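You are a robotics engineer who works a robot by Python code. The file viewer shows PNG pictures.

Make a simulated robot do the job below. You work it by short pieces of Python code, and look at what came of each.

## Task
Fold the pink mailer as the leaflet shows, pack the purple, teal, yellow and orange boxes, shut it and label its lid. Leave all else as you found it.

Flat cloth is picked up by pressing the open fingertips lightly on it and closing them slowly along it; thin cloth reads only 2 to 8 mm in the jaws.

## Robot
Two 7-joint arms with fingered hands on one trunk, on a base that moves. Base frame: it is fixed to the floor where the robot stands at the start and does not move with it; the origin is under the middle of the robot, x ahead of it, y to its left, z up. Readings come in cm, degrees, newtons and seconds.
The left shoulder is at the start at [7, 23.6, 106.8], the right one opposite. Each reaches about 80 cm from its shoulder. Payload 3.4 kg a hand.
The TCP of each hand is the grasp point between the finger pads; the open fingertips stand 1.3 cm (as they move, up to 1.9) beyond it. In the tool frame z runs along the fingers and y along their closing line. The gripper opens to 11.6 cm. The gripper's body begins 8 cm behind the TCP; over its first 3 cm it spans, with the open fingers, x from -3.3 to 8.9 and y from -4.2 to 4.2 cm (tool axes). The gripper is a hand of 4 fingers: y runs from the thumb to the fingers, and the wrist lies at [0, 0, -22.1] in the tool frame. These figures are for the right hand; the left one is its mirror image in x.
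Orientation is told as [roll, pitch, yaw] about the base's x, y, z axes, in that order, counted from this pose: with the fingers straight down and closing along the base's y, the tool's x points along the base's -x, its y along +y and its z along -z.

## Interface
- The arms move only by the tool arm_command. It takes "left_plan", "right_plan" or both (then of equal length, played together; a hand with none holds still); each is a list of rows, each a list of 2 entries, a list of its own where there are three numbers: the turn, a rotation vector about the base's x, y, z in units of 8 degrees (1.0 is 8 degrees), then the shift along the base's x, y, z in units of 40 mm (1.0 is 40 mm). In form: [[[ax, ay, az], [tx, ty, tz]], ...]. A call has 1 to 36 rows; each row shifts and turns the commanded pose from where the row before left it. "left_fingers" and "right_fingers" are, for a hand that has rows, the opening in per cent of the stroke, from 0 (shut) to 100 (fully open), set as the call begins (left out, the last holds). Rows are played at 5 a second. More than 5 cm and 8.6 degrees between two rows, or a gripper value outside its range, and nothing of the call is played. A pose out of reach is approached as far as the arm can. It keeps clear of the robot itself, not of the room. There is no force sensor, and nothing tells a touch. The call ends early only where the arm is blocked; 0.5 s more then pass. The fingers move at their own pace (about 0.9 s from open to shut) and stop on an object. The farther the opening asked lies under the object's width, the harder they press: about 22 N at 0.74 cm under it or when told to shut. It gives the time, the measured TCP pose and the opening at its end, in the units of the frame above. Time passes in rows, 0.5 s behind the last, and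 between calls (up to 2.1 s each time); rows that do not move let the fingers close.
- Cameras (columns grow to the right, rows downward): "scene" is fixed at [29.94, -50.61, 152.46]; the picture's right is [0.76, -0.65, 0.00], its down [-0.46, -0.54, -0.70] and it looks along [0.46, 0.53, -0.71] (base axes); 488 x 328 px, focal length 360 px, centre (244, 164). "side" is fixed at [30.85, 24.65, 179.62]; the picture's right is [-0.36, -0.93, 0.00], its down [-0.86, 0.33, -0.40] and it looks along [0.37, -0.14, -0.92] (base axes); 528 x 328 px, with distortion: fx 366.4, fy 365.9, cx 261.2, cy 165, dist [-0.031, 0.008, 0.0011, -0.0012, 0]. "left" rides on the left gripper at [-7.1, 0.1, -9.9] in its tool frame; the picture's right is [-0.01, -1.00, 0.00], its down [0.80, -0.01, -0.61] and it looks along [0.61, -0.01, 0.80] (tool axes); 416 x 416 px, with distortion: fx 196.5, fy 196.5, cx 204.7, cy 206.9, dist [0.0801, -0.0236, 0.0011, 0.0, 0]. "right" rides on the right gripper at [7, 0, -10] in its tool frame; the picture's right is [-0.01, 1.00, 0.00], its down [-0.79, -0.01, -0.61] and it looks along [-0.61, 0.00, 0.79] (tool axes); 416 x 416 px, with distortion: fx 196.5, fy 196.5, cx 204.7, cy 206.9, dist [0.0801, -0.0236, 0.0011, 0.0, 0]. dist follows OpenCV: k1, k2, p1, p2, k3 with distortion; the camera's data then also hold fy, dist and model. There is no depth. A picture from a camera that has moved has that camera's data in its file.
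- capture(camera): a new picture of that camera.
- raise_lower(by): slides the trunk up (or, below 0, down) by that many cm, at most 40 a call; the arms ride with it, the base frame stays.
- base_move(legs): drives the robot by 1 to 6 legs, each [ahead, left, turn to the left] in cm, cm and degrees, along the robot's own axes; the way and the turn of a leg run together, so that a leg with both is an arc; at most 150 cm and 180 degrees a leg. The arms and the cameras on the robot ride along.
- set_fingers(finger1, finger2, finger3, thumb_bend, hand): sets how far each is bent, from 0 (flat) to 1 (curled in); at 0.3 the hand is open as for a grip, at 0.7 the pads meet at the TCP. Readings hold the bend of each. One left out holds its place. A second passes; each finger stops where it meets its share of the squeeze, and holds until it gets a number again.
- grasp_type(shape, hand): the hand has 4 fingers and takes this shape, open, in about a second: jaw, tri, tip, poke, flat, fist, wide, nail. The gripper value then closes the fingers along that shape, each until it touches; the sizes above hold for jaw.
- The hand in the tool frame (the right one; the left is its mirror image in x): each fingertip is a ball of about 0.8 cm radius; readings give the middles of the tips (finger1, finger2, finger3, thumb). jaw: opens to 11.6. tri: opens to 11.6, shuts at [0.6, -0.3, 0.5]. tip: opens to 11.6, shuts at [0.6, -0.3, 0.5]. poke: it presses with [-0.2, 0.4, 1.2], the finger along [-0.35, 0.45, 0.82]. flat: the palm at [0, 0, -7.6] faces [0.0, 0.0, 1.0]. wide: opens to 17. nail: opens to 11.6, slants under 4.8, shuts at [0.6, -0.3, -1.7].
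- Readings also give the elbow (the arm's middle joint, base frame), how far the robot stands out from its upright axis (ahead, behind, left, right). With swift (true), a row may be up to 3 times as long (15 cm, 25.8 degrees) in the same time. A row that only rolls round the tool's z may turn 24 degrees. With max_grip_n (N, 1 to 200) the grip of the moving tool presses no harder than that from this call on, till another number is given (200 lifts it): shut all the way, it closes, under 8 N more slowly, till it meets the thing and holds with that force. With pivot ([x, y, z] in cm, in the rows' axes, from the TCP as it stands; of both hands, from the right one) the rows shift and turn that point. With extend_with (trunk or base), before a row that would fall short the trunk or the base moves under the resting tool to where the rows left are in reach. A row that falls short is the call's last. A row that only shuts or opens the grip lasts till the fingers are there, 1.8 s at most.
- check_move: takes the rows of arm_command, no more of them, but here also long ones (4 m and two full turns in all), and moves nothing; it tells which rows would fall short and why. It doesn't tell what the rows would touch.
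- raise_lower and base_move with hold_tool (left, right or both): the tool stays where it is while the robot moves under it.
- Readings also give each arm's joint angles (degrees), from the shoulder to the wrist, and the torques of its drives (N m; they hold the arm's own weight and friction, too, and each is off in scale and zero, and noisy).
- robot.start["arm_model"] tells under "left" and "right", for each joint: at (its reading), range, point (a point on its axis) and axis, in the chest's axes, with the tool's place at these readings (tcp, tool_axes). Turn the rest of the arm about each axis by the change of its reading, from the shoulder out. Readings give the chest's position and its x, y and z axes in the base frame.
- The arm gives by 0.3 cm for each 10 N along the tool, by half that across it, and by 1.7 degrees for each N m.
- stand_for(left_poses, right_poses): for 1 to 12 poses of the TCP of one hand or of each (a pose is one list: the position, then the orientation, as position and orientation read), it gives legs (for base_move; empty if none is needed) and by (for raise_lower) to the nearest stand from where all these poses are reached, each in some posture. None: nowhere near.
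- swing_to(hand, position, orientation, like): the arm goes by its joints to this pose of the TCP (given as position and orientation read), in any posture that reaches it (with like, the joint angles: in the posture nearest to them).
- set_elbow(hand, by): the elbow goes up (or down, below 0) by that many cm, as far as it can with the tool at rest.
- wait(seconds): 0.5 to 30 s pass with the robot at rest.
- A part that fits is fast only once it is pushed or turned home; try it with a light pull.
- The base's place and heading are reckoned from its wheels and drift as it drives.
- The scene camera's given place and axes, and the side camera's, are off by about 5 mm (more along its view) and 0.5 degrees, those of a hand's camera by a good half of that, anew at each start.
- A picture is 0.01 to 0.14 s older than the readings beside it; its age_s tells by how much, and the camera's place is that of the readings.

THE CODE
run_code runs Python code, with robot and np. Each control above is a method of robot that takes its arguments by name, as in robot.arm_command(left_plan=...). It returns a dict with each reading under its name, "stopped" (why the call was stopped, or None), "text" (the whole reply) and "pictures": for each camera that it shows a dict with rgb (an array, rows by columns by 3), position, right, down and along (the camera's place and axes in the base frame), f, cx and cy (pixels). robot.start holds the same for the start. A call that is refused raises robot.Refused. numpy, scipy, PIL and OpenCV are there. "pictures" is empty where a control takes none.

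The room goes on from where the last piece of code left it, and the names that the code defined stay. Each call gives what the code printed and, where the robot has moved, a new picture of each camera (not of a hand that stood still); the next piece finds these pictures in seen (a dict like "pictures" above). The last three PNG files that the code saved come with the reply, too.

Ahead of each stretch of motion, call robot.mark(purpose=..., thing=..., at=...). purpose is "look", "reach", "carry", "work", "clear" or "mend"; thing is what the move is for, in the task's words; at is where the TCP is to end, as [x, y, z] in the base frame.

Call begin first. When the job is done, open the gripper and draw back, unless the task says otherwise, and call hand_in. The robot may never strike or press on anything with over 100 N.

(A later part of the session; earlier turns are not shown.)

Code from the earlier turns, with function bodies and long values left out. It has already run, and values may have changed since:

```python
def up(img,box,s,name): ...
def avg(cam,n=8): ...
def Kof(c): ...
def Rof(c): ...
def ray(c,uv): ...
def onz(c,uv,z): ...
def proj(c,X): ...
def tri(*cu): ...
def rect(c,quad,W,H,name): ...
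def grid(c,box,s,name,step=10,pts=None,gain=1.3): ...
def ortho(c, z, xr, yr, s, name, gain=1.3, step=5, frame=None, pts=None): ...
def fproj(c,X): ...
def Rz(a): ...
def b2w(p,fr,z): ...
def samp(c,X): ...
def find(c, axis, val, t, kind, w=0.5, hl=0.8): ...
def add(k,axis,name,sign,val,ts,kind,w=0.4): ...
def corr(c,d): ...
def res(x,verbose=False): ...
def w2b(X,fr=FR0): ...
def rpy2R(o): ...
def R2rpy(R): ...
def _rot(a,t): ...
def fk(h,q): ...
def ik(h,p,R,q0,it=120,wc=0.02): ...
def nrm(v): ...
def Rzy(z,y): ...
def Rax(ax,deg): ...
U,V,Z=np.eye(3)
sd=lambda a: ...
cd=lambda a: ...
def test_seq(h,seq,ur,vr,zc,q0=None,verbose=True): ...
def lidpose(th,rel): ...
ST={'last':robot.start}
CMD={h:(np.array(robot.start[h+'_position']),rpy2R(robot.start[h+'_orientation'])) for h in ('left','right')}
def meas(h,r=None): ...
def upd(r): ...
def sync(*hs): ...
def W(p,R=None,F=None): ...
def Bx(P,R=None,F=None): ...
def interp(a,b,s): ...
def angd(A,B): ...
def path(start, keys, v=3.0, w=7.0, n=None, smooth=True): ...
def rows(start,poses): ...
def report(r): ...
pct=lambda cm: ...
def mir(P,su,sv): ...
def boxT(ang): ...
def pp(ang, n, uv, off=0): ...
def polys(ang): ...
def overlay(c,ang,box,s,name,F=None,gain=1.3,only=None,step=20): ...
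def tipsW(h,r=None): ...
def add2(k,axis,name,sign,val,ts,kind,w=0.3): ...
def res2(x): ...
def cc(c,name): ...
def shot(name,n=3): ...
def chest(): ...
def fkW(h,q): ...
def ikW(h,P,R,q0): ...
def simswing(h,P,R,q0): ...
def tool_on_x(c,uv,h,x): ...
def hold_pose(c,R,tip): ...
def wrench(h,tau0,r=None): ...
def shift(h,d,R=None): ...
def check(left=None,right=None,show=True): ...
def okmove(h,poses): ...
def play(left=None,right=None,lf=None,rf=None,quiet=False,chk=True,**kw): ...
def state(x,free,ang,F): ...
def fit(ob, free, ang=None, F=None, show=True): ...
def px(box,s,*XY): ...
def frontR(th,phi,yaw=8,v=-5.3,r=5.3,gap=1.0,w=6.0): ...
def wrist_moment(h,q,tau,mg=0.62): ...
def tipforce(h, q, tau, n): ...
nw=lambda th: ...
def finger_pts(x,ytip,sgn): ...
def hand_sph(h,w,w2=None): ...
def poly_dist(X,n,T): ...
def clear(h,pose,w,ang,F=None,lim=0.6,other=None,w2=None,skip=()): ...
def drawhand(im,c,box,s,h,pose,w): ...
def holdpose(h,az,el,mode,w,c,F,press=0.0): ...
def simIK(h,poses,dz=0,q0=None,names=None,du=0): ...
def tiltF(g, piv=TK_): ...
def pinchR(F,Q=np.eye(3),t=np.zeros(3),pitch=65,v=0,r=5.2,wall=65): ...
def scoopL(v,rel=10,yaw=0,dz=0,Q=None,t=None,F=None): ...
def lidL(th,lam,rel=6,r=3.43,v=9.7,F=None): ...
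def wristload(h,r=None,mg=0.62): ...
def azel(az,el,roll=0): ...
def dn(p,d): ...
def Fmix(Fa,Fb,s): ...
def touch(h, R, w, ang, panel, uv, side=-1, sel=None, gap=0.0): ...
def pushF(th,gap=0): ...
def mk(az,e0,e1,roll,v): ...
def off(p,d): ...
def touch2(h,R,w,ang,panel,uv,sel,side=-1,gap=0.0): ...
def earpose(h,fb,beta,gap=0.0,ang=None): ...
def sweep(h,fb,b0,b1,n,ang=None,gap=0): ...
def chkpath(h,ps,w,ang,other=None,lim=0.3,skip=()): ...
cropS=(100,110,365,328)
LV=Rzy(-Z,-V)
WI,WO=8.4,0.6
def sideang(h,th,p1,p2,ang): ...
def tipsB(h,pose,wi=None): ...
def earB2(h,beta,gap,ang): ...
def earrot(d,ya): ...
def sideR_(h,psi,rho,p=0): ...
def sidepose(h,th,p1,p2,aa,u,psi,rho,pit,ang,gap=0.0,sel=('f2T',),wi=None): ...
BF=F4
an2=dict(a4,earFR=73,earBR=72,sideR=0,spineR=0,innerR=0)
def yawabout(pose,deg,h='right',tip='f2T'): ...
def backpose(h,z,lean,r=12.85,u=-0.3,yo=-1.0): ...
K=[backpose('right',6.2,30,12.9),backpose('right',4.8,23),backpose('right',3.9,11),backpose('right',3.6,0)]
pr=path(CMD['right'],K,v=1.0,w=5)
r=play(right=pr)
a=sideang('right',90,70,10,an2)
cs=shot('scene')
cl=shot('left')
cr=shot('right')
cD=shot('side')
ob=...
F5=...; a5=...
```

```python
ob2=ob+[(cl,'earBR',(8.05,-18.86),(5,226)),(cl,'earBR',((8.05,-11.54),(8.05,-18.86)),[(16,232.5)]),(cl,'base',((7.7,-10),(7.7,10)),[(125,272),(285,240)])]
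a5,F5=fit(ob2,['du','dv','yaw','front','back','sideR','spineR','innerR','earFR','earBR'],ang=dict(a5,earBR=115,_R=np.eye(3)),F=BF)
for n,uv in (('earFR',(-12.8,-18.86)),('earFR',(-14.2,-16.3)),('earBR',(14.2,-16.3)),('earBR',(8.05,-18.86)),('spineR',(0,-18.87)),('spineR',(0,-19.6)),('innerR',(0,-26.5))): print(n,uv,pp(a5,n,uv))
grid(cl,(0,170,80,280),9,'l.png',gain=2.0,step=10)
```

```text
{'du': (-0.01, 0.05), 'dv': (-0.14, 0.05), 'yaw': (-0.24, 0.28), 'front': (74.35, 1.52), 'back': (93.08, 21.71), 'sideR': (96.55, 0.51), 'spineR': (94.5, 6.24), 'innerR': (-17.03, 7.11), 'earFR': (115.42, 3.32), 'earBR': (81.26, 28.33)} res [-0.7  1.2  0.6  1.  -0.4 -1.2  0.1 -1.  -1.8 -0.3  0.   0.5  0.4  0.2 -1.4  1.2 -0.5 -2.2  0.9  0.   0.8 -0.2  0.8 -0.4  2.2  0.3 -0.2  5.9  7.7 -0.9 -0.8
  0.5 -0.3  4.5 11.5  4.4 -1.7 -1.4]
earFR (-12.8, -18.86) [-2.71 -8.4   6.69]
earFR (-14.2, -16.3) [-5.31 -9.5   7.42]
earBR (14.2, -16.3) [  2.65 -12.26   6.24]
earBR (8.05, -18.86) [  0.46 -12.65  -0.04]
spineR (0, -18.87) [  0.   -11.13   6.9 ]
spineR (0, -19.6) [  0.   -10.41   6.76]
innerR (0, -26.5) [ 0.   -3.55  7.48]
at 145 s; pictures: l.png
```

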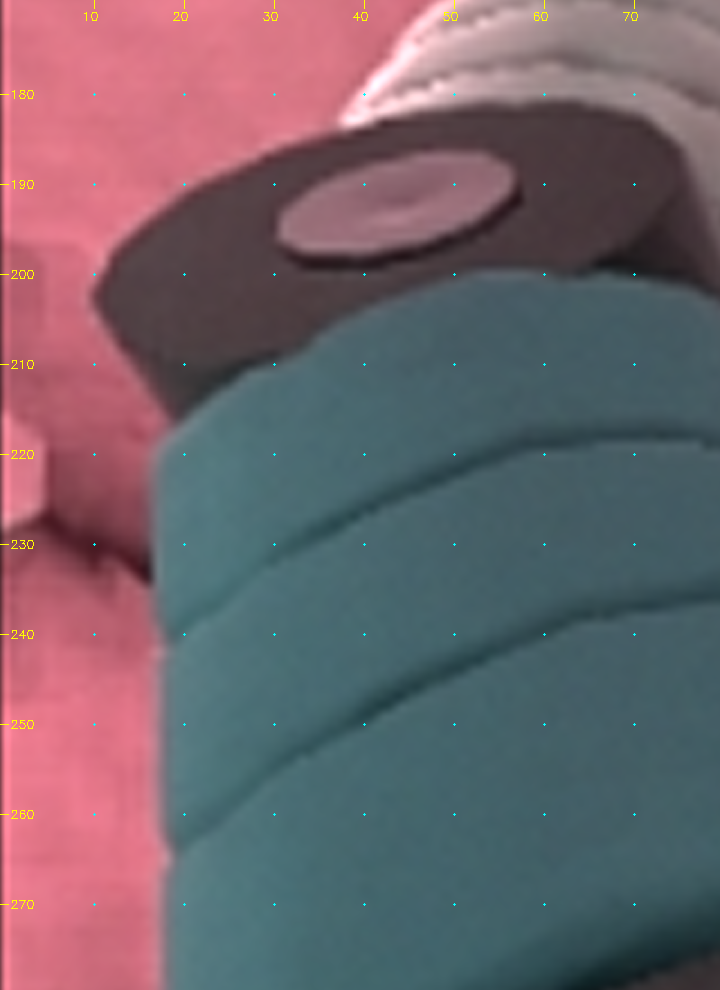

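```python
BF=dict(o=W((0,-0.14,0)),a=BF['a']-0.2)
an3=dict(an2,front=74.3,back=74.5,sideR=96,spineR=65,innerR=18,earFR=113,earBR=105,earFL=73,earBL=73)
LY=lambda y,p=0:Rz(y)@Rax(V,-p)@LV
Pl=Bx(CMD['left'][0])
keys=[W(Pl+[0,1.4,0.7],Bx(*CMD['left'])[1]),W((-1.2,4.2,8.2),LY(-14)),W((-7,1.5,9.8),LY(-8)),W((-13.4,-0.8,8.6),LY(-4)),W((-13.4,-1,5.8),LY(-2))]
pl=path(CMD['left'],keys,v=3.0); pl+=path(pl[-1],[W((-10.42,-1,5.8),LY(-2))],v=1.0)
Rs=(CMD['right'][0]+Rz(BF['a'])@np.array([-0.2,-0.75,0]),CMD['right'][1])
pr=[CMD['right']]*2+path(CMD['right'],[Rs],n=3)
for i,p in enumerate(pl): print(i,Bx(p[0]),clear('left',p,4.5 if i>1 else 11.6,an3,lim=1.0,other=(CMD['right'],8.4)))
print(check(pl,pr+[Rs]*(len(pl)-len(pr))))
```

```text
0 [0.04 4.88 3.06] {}
1 [-0.5   4.62  6.14] {'innerR': ('f2d', 0.9)}
2 [-1.3   4.16  8.3 ] {}
3 [-3.29  3.2   9.22] {}
4 [-6.04  1.91  9.75] {}
5 [-8.81  0.83  9.72] {}
6 [-11.92  -0.22   9.3 ] {'front': ('f3n', 1.0)}
7 [-13.41  -0.81   8.55] {}
8 [-13.4  -1.    5.8] {'front': ('f3d', 0.9)}
9 [-12.41  -1.     5.8 ] {'front': ('f3d', -0.0)}
10 [-11.41  -1.     5.8 ] {'front': ('f3d', -0.9)}
11 [-10.42  -1.     5.8 ] {'front': ('f2T', -0.4), 'innerR': ('f2d', 0.4)}
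every row is in reach
True
at 145 s; pictures: scene, side
```

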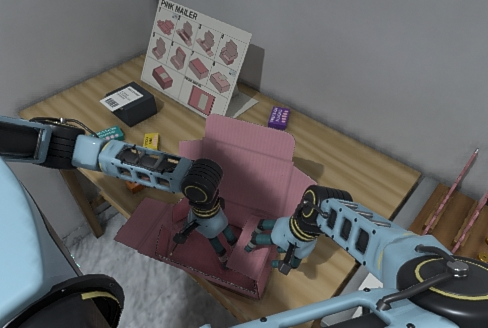

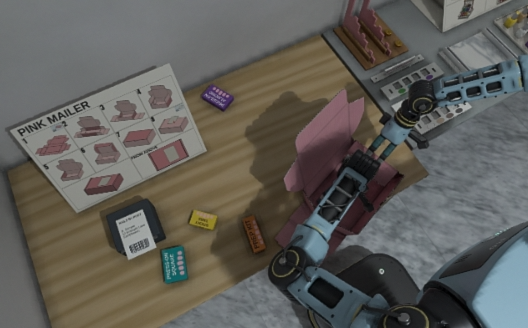

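```python
keys=[W(Pl+[0,1.4,0.7],Bx(*CMD['left'])[1]),W((-1.2,4.4,8.2),LY(-14)),W((-7,2.5,10),LY(-8)),W((-13.4,0.9,8.8),LY(-4)),W((-13.3,0.7,5.8),LY(-2))]
pl=path(CMD['left'],keys,v=3.0); pl+=path(pl[-1],[W((-10.3,0.7,5.8),LY(-1))],v=1.0)
robot.mark(purpose='mend',thing='pink mailer: front wall upright',at=list(pl[-1][0]))
r=play(left=pl,right=pr,lf=pct(4.5)); print(r['right_fingertips'])
a=dict(an3,front=89,sideR=90,spineR=70,innerR=18,earFR=90,earBR=95)
cs=shot('scene'); cl=shot('left'); cr=shot('right'); cD=shot('side')
overlay(cs,a,cropS,4,'s.png'); overlay(cl,a,(0,0,416,416),2,'l.png')
overlay(cr,a,(140,0,416,310),4,'r.png',gain=1.9,only=['base','sideR','spineR','innerR','front','earFR']); print(wristload('right'),wristload('left',mg=0.85))
```

```text
t 147.3 stopped None
left box [-10.49   0.66   5.62] z [ 0.  0. -1.] y [-0.02 -1.    0.  ] err [-0.19 -0.04 -0.18] 0.0 open 4.51 q [  37.   13.  -78.  106.   40. -100.   10.] elb [-7. 31. 24.] tau [9.12, -1.93, 3.73, 3.57, -1.08, -0.26, -0.09]
right box [  0.15 -12.98   7.06] z [ 0.02  0.34 -0.94] y [0.   0.94 0.34] err [ 0.19 -0.22  0.17] 1.1 open 4.82 q [  91.   39. -124.   95.  -71.   46.  114.] elb [-22. -34.  45.] tau [7.72, -0.51, 0.6, 0.42, -0.48, 0.75, -0.14]
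[[1.77, 5.27, 0.27], [-1.86, 5.37, 0.49], [-1.98, -1.06, 0.45], [1.89, -1.03, 0.45]]
('lateral force on hand', array([2.1, 4.2, 1.6]), 'roll moment', array([ 0.  ,  0.05, -0.13])) ('lateral force on hand', array([-5.1, -0.2, -0. ]), 'roll moment', array([-0.  , -0.  ,  0.09]))
at 148 s; pictures: scene, right, left, side, s.png, l.png, r.png
```

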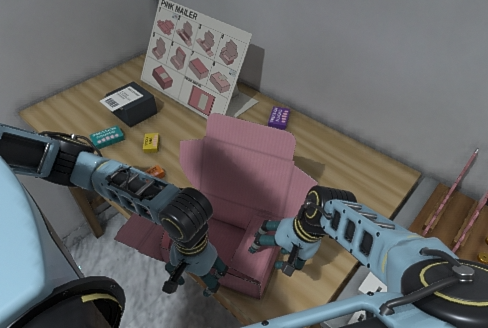

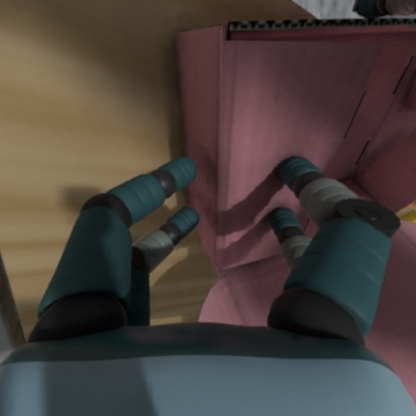

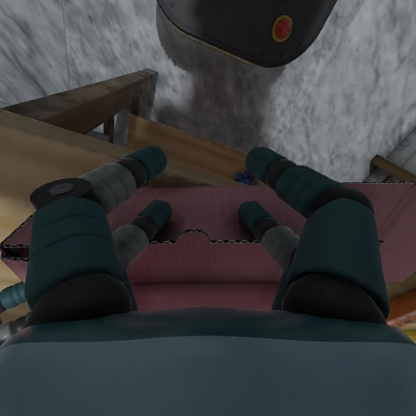

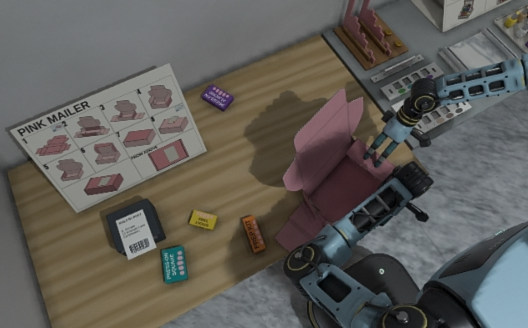

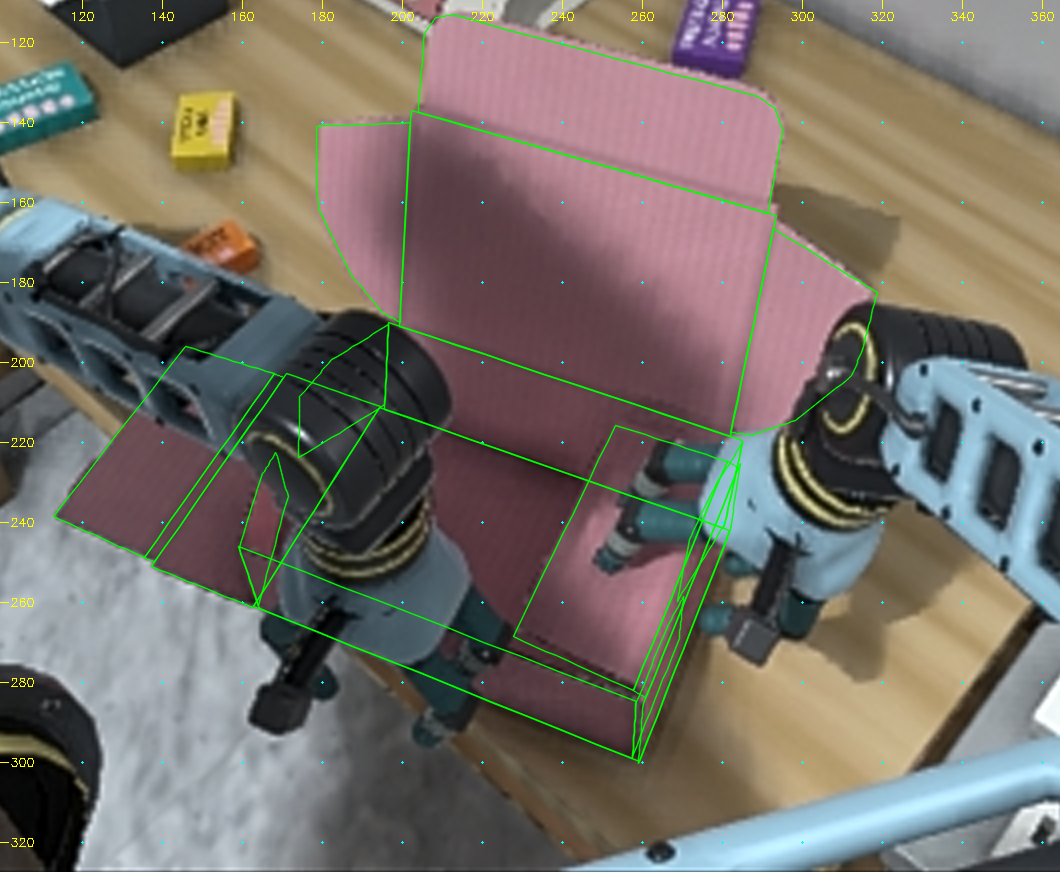

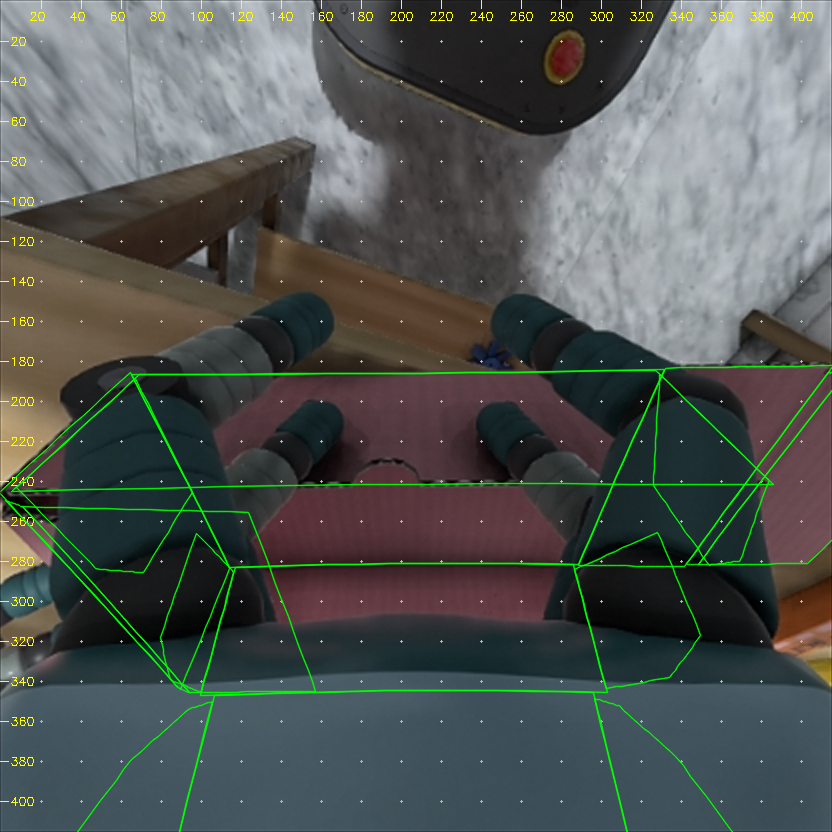

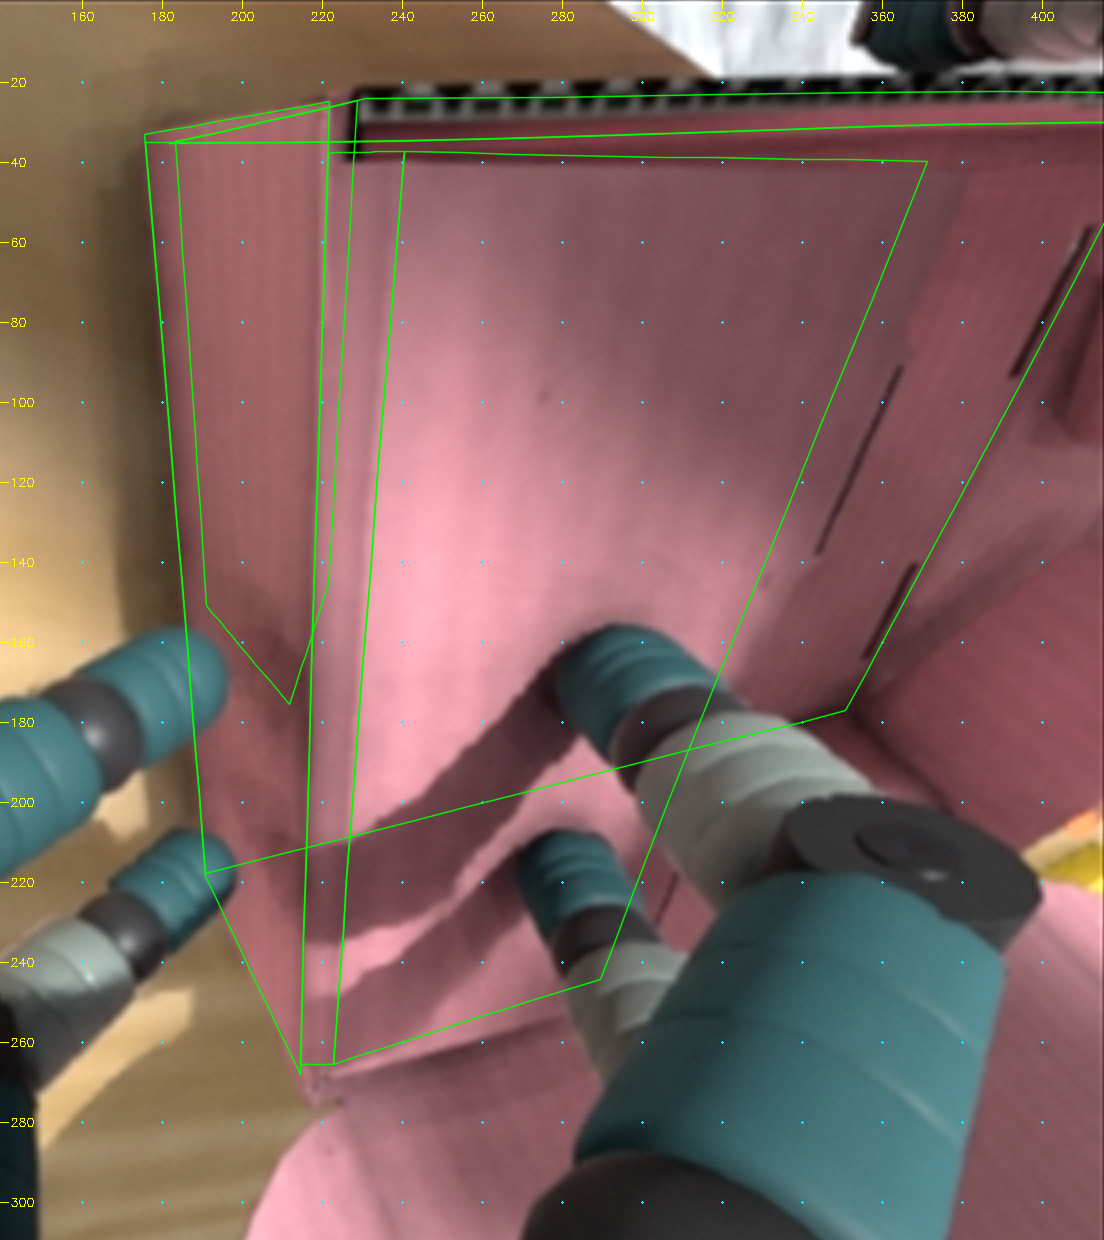

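```python
an3=dict(an3,front=84,back=73.5,sideR=91,spineR=70,innerR=15,earFR=90)
def pinchpose(back,yaw=-17,tilt=15,dz=0,lev=5.2,hh=4.3):
    R=Rax(V,-tilt)@Rz(yaw)@LV; q=pp(dict(an3,back=back),'earBL',(7.7+hh,11.54+lev))
    return W(q-R@np.array([1.9,0,0.5])+[0,0,dz],R)
for b in(73.5,90):
    p=pinchpose(b); print(Bx(*p),clear('left',p,4.5,dict(an3,back=b),lim=2.0,other=(CMD['right'],8.4)))
Ppre=pinchpose(73.5,dz=4.6)
pl=path(CMD['left'],[W((-11.0,1.5,9.0),LY(-2)),W((-6,8,11),Bx(*interp(CMD['left'],Ppre,0.6))[1]),Ppre],v=3.0)
for i,p in enumerate(pl): print(i,Bx(p[0]),clear('left',p,4.5,an3,lim=1.0,other=(CMD['right'],8.4)))
print(okmove('left',pl+[pinchpose(73.5),pinchpose(90)]))
```

```text
(array([ 2.27, 13.62,  5.55]), array([[ 0.92, -0.28,  0.26],
       [-0.29, -0.96,  0.  ],
       [ 0.25, -0.08, -0.97]])) {'earFL': ('f1T', 1.7)}
(array([ 0.84, 13.62,  4.31]), array([[ 0.92, -0.28,  0.26],
       [-0.29, -0.96,  0.  ],
       [ 0.25, -0.08, -0.97]])) {'base': ('f1n', 2.0), 'earFL': ('f1T', 1.2)}
0 [-11.01   1.37   8.64] {'front': ('f3n', 0.4)}
1 [-10.38   2.43   9.8 ] {}
2 [-8.66  4.77 10.58] {}
3 [-6.61  7.32 10.97] {}
4 [-4.74  9.23 10.99] {}
5 [-2.62 10.87 10.92] {}
6 [-0.26 12.33 10.67] {}
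7 [ 2.27 13.62 10.15] {}
ok
at 148 s; pictures: scene, side
```

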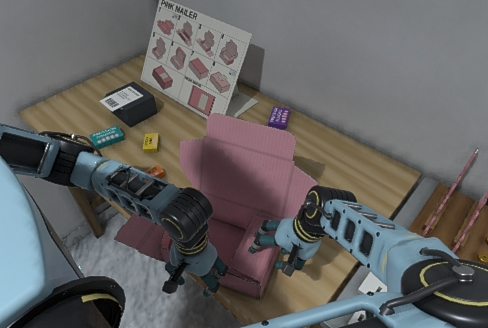

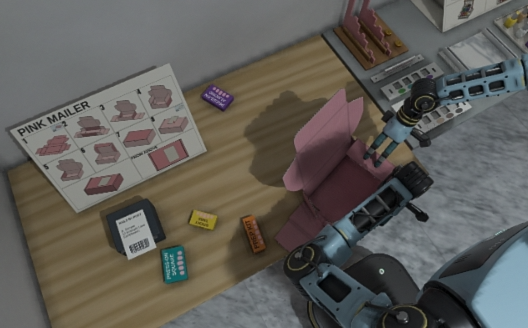

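```python
Pp=pinchpose(73.5)
pl=path(CMD['left'],[W((-11.3,1.3,9.2),LY(-2)),W((-6,8,11),Bx(*interp(CMD['left'],Ppre,0.6))[1]),pinchpose(73.5,dz=4.4),Pp],v=3.0)
chkpath('left',pl,4.5,an3,lim=0.8)
robot.mark(purpose='mend',thing='pink mailer: back wall upright, by its left ear',at=list(Pp[0]))
r=play(left=pl)
cs=shot('scene'); cl=shot('left'); cr=shot('right'); cD=shot('side')
overlay(cs,an3,cropS,4,'s.png'); overlay(cl,an3,(0,0,416,416),2,'l.png')
overlay(cr,an3,(140,0,416,310),4,'r.png',gain=1.9,only=['base','sideR','spineR','innerR','front','earFR']); print(wristload('right'),wristload('left',mg=0.85))
```

```text
row 0 [-11.27   1.26   8.88] {'front': ('f3n', 0.8)}
t 150.8 stopped None
left box [ 2.33 13.46  5.02] z [ 0.25 -0.   -0.97] y [-0.29 -0.96 -0.07] err [ 0.06 -0.15 -0.53] 0.3 open 4.55 q [ 45.  43. -82. 120.  35. -87. -12.] elb [-4. 44. 30.] tau [8.04, 0.63, 4.43, 3.58, -0.09, -0.2, 0.03]
right box [  0.17 -12.94   7.06] z [ 0.02  0.35 -0.94] y [-0.    0.94  0.35] err [ 0.21 -0.17  0.17] 1.0 open 4.76 q [  91.   39. -124.   95.  -71.   46.  114.] elb [-22. -34.  45.] tau [8.78, -1.28, 0.72, 0.36, -0.63, 0.47, -0.06]
('lateral force on hand', array([0.5, 4.8, 1.8]), 'roll moment', array([ 0.  ,  0.02, -0.06])) ('lateral force on hand', array([ 0.5, -0.9,  0.1]), 'roll moment', array([ 0.01, -0.  , -0.03]))
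at 151 s; pictures: scene, left, side, s.png, l.png, r.png
```

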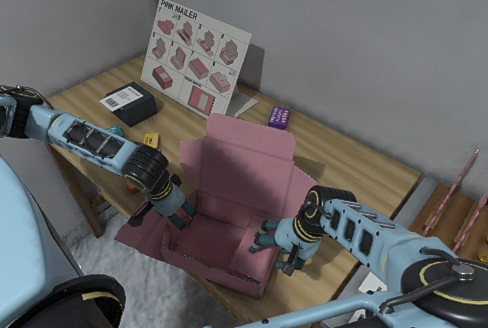

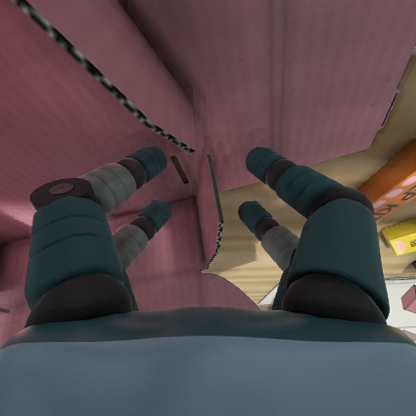

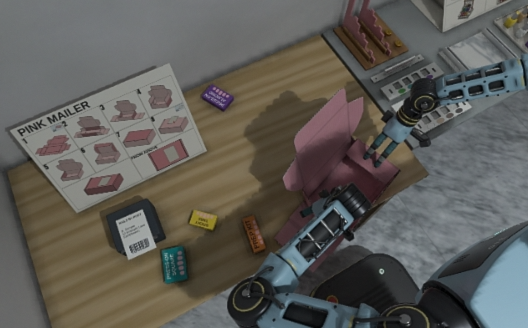

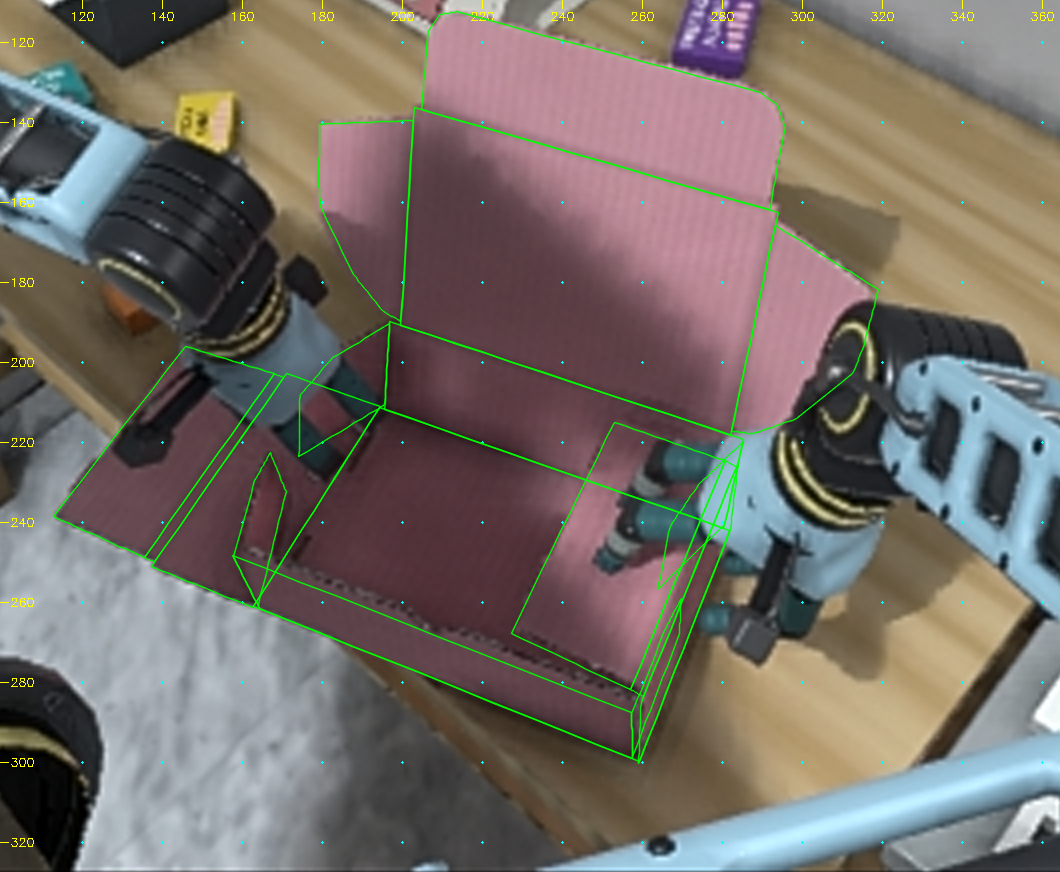

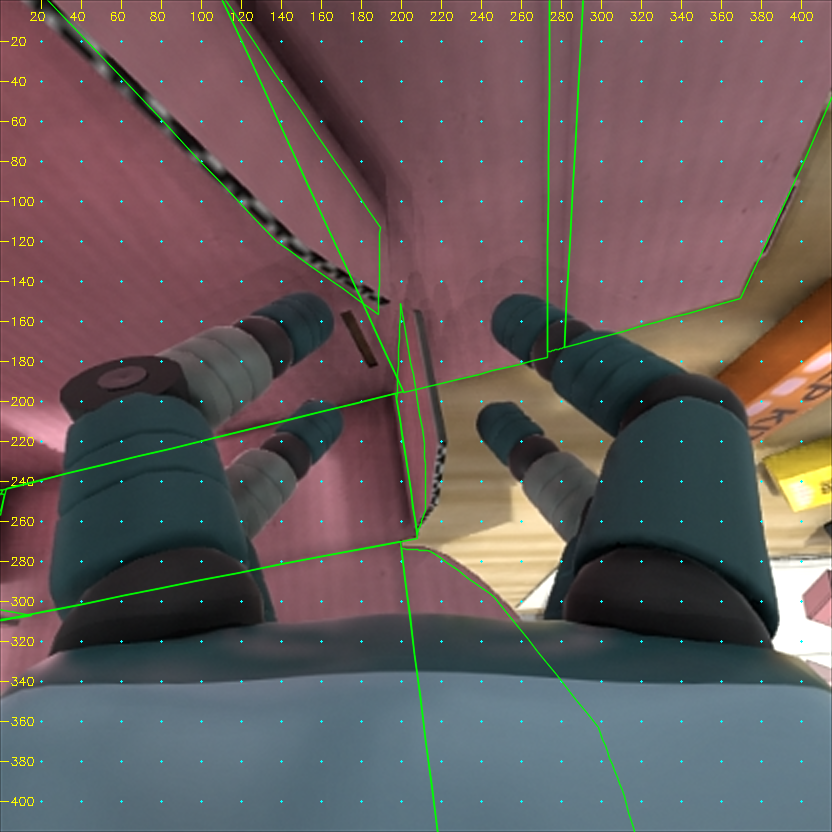

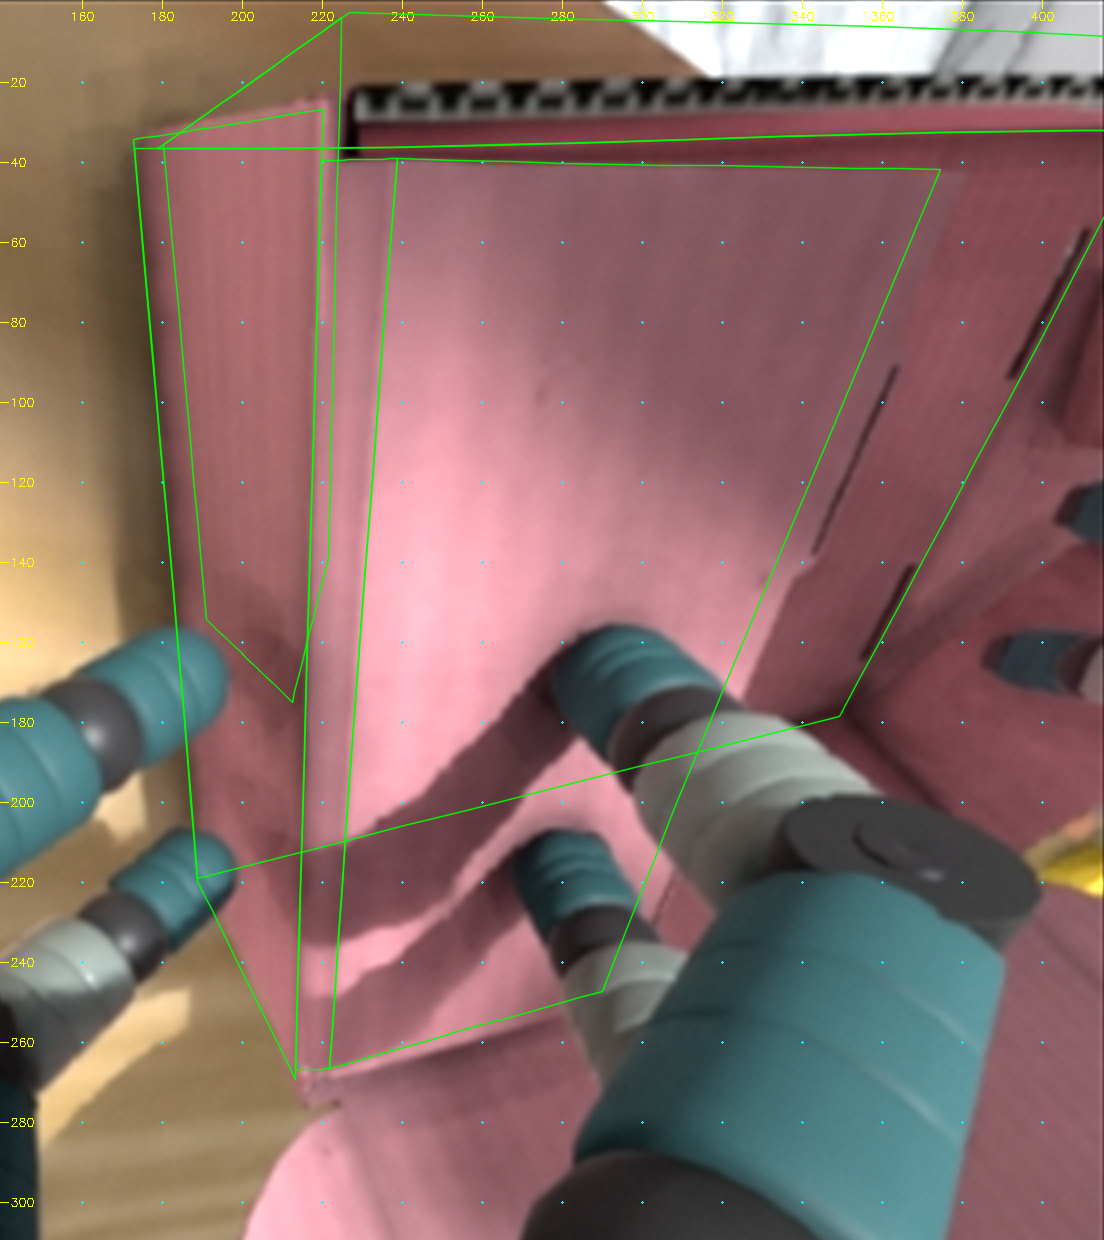

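```python
r=robot.set_fingers(finger2=0.78,finger3=0.78,hand='left'); upd(r); print(r['left_fingertips'],r['left_bend'],Bx(meas('left')[0]))
pl=[pinchpose(b,hh=3.9,dz=0.4) for b in (77,81,85,88,90)]
r=play(left=[CMD['left']]+pl); print(r['left_fingertips'],r['right_fingertips'])
an3=dict(an3,front=89,back=89,earBL=71)
cs=shot('scene'); cl=shot('left'); cr=shot('right'); cD=shot('side')
overlay(cs,an3,cropS,4,'s.png'); overlay(cl,an3,(0,0,416,416),2,'l.png')
overlay(cr,an3,(140,0,416,310),4,'r.png',gain=1.9,only=['base','sideR','spineR','innerR','front','earFR']); print(wristload('right'),wristload('left',mg=0.85))
```

```text
[[-1.91, 3.05, 0.42], [1.8, 0.7, -0.01], [1.9, -0.81, 0.03], [-1.94, -3.12, 0.55]] [0.55, 0.72, 0.71, 0.54] [ 2.27 13.52  5.02]
t 153.8 stopped None
left box [ 0.65 13.66  4.  ] z [ 0.26 -0.   -0.97] y [-0.29 -0.96 -0.07] err [-0.19  0.05 -0.31] 0.3 open 4.55 q [ 43.  43. -83. 120.  32. -86. -10.] elb [-4. 44. 30.] tau [6.53, 1.89, 3.24, 3.92, -0.03, -0.01, 0.09]
right box [  0.19 -12.74   6.59] z [ 0.02  0.33 -0.95] y [-0.    0.95  0.33] err [ 0.23  0.02 -0.3 ] 2.0 open 3.94 q [  91.   38. -124.   95.  -73.   45.  116.] elb [-22. -33.  44.] tau [15.59, -0.11, 5.57, 0.24, -0.12, 0.2, -0.01]
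[[-1.91, 3.05, 0.42], [1.8, 0.7, -0.01], [1.9, -0.81, 0.03], [-1.94, -3.12, 0.55]] [[1.93, 4.43, 0.4], [-1.89, 4.7, 0.66], [-1.98, -1.06, 0.45], [1.89, -1.03, 0.45]]
('lateral force on hand', array([0.5, 1.8, 0.6]), 'roll moment', array([ 0.  ,  0.  , -0.01])) ('lateral force on hand', array([ 0.8, -0. ,  0.2]), 'roll moment', array([ 0.02, -0.  , -0.09]))
at 154 s; pictures: scene, right, left, side, s.png, l.png, r.png
```

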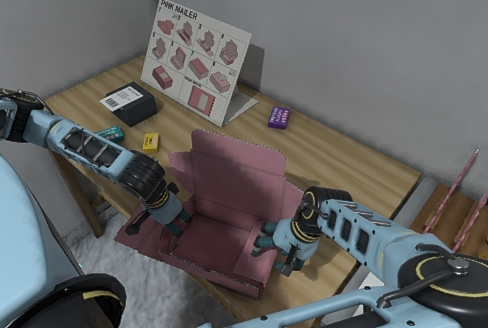

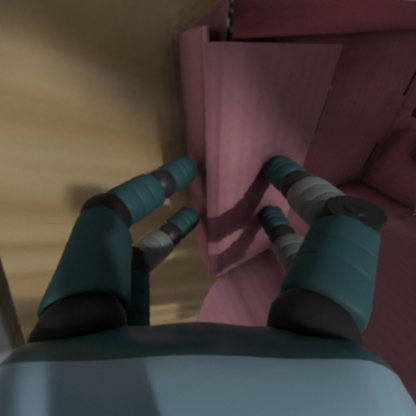

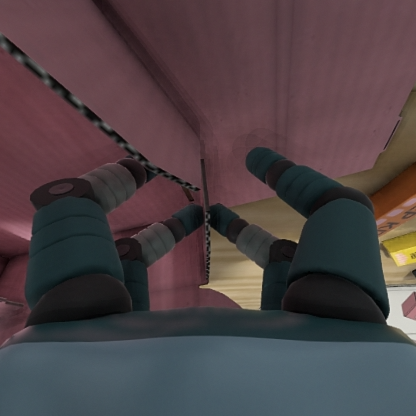

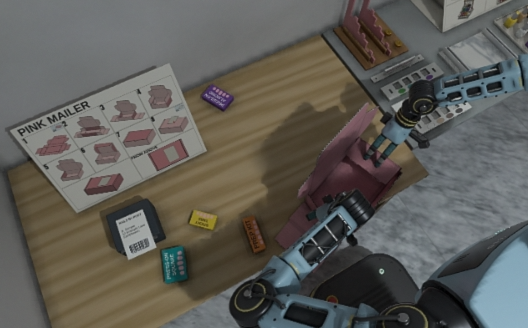

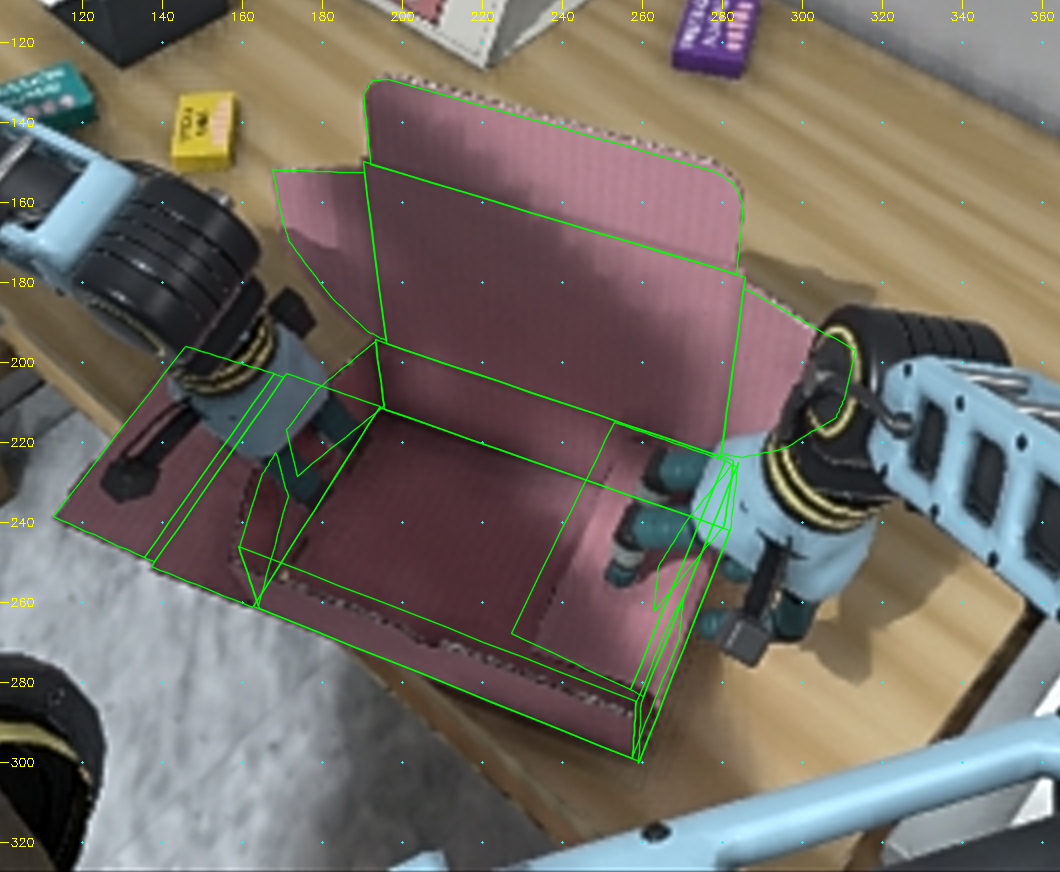

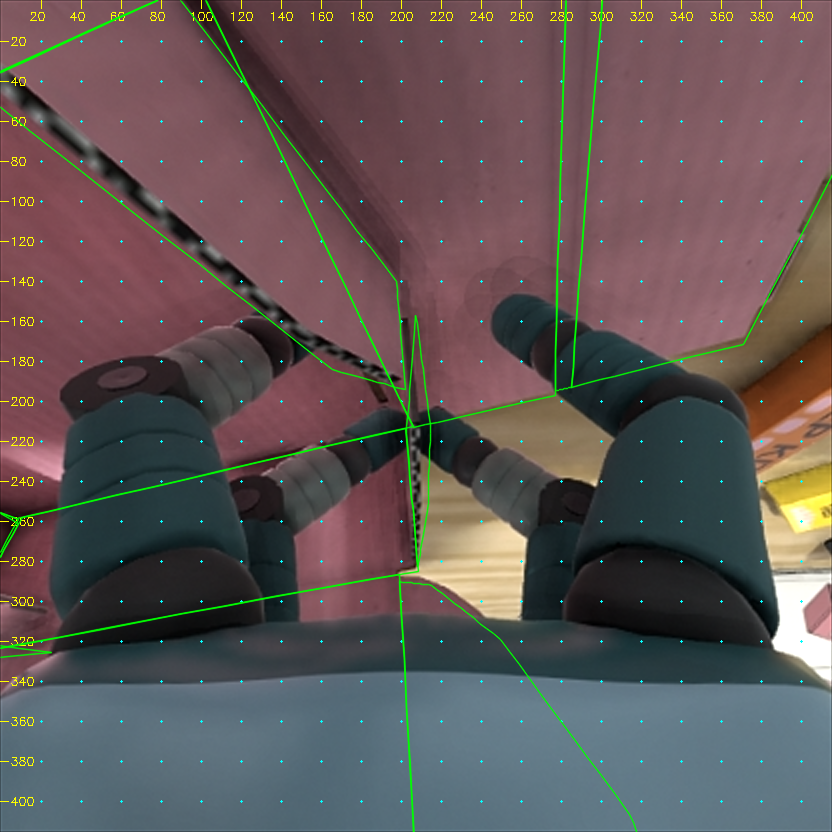

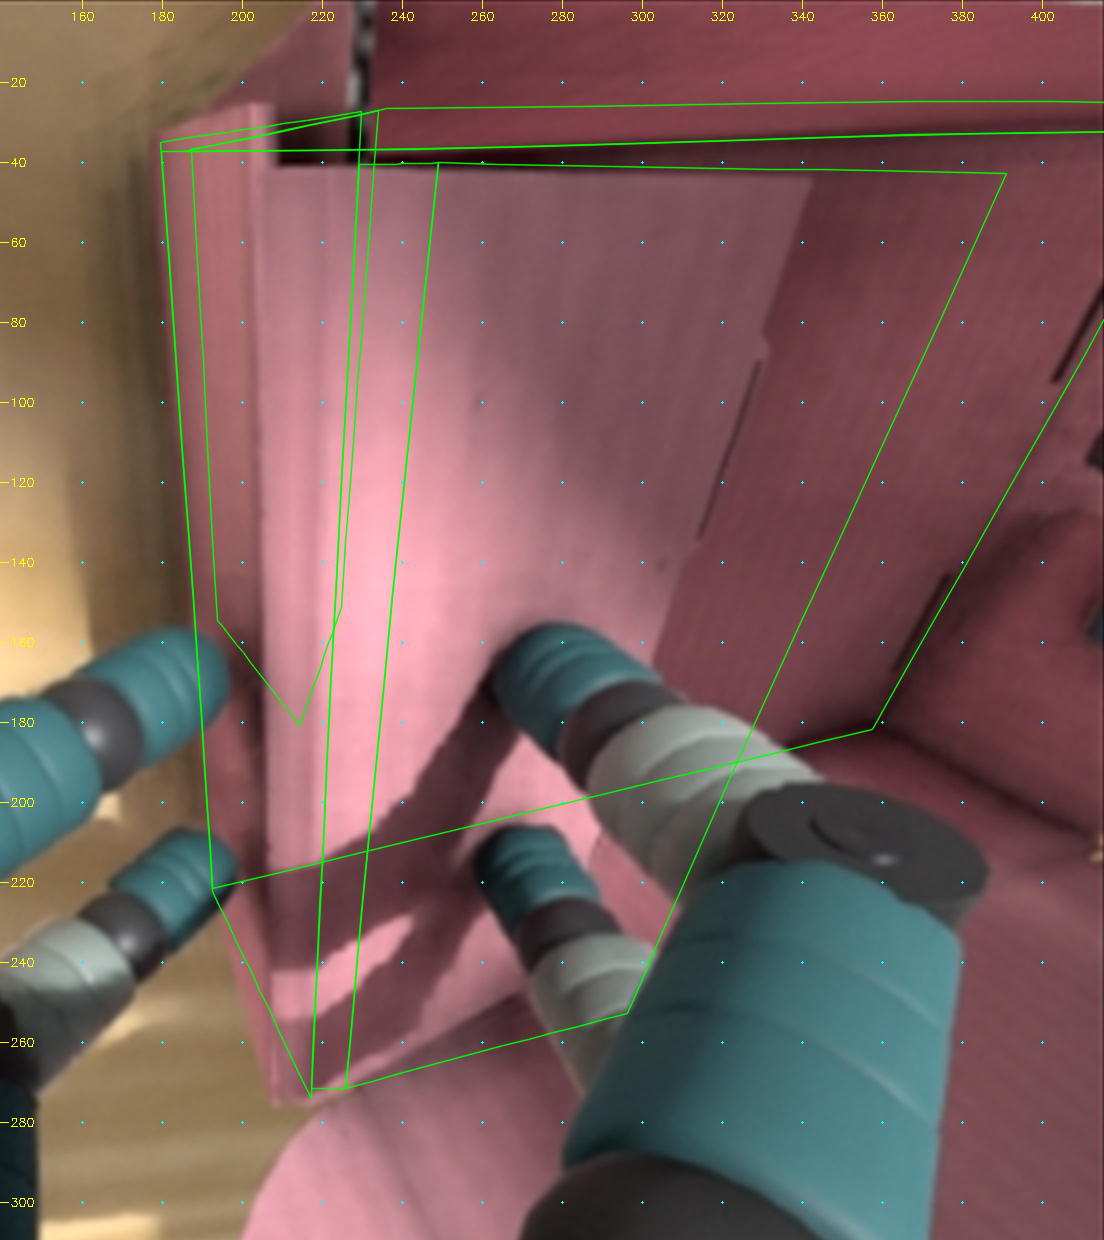

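```python
print(tipsB('right',meas('right')),tipsB('right',CMD['right']))
K=[backpose('right',4.8,17,13.25),backpose('right',4.0,9,13.05),backpose('right',3.7,0,12.9)]
pr=path(CMD['right'],K,v=0.8,w=4); print(len(pr))
for p in pr: print(tipsB('right',p))
robot.mark(purpose='work',thing='pink mailer: right inner wall',at=list(K[-1][0]))
r=play(right=pr); print(r['right_fingertips'],r['left_fingertips'])
a=dict(an3,front=82,back=88,sideR=88,spineR=85,innerR=50)
cs=shot('scene'); cl=shot('left'); cr=shot('right'); cD=shot('side')
overlay(cs,a,cropS,4,'s.png'); overlay(cD,a,(270,90,430,250),6,'d.png',gain=2)
overlay(cr,a,(140,0,416,310),4,'r.png',gain=1.9,only=['base','sideR','spineR','innerR','front','earFR']); print(wristload('right'),wristload('left',mg=0.85))
```

```text
{'f1': [-1.7, -7.9, 7.7], 'f2': [2.1, -7.9, 7.8], 'f3': [2.1, -13.3, 5.9], 'th': [-1.7, -13.3, 5.8]} {'f1': [-2.0, -7.9, 8.2], 'f2': [1.8, -7.9, 8.3], 'f3': [1.9, -13.3, 6.2], 'th': [-1.9, -13.3, 6.1]}
6
{'f1': [-2.1, -7.7, 7.2], 'f2': [1.7, -7.7, 7.2], 'f3': [1.7, -13.2, 5.3], 'th': [-2.1, -13.2, 5.3]}
{'f1': [-2.2, -7.5, 6.3], 'f2': [1.6, -7.5, 6.3], 'f3': [1.6, -13.0, 4.7], 'th': [-2.2, -13.0, 4.7]}
{'f1': [-2.2, -7.2, 5.5], 'f2': [1.6, -7.2, 5.5], 'f3': [1.6, -12.9, 4.3], 'th': [-2.2, -12.9, 4.3]}
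{'f1': [-2.2, -7.1, 4.8], 'f2': [1.6, -7.1, 4.8], 'f3': [1.6, -12.8, 4.0], 'th': [-2.2, -12.8, 4.0]}
{'f1': [-2.2, -7.0, 4.2], 'f2': [1.6, -7.0, 4.2], 'f3': [1.6, -12.8, 3.8], 'th': [-2.2, -12.8, 3.8]}
{'f1': [-2.2, -6.9, 3.7], 'f2': [1.6, -6.9, 3.7], 'f3': [1.6, -12.7, 3.7], 'th': [-2.2, -12.7, 3.7]}
t 155.7 stopped None
left box [ 0.63 13.72  3.96] z [ 0.26 -0.   -0.97] y [-0.29 -0.96 -0.07] err [-0.21  0.1  -0.35] 0.3 open 4.55 q [ 43.  43. -84. 120.  32. -86. -10.] elb [-4. 44. 30.] tau [6.78, 0.96, 3.83, 3.48, -0.04, -0.06, 0.03]
right box [ -0.22 -11.84   3.88] z [-0.01 -0.04 -1.  ] y [ 0.    1.   -0.04] err [ 0.08  0.06 -0.32] 2.2 open 3.98 q [  91.   24. -128.   95.  -94.   54.  144.] elb [-17. -28.  45.] tau [16.68, 0.02, 5.45, -0.29, -0.15, 0.26, -0.01]
[[1.93, 4.43, 0.4], [-1.91, 4.95, 0.61], [-1.98, -1.06, 0.45], [1.89, -1.03, 0.45]] [[-1.91, 3.05, 0.42], [1.8, 0.7, -0.01], [1.9, -0.81, 0.03], [-1.94, -3.12, 0.55]]
('lateral force on hand', array([ 0. ,  1.3, -0. ]), 'roll moment', array([-0.  , -0.  , -0.01])) ('lateral force on hand', array([ 0.7, -0.3,  0.2]), 'roll moment', array([ 0.01, -0.  , -0.03]))
at 156 s; pictures: scene, right, side, s.png, d.png, r.png
```

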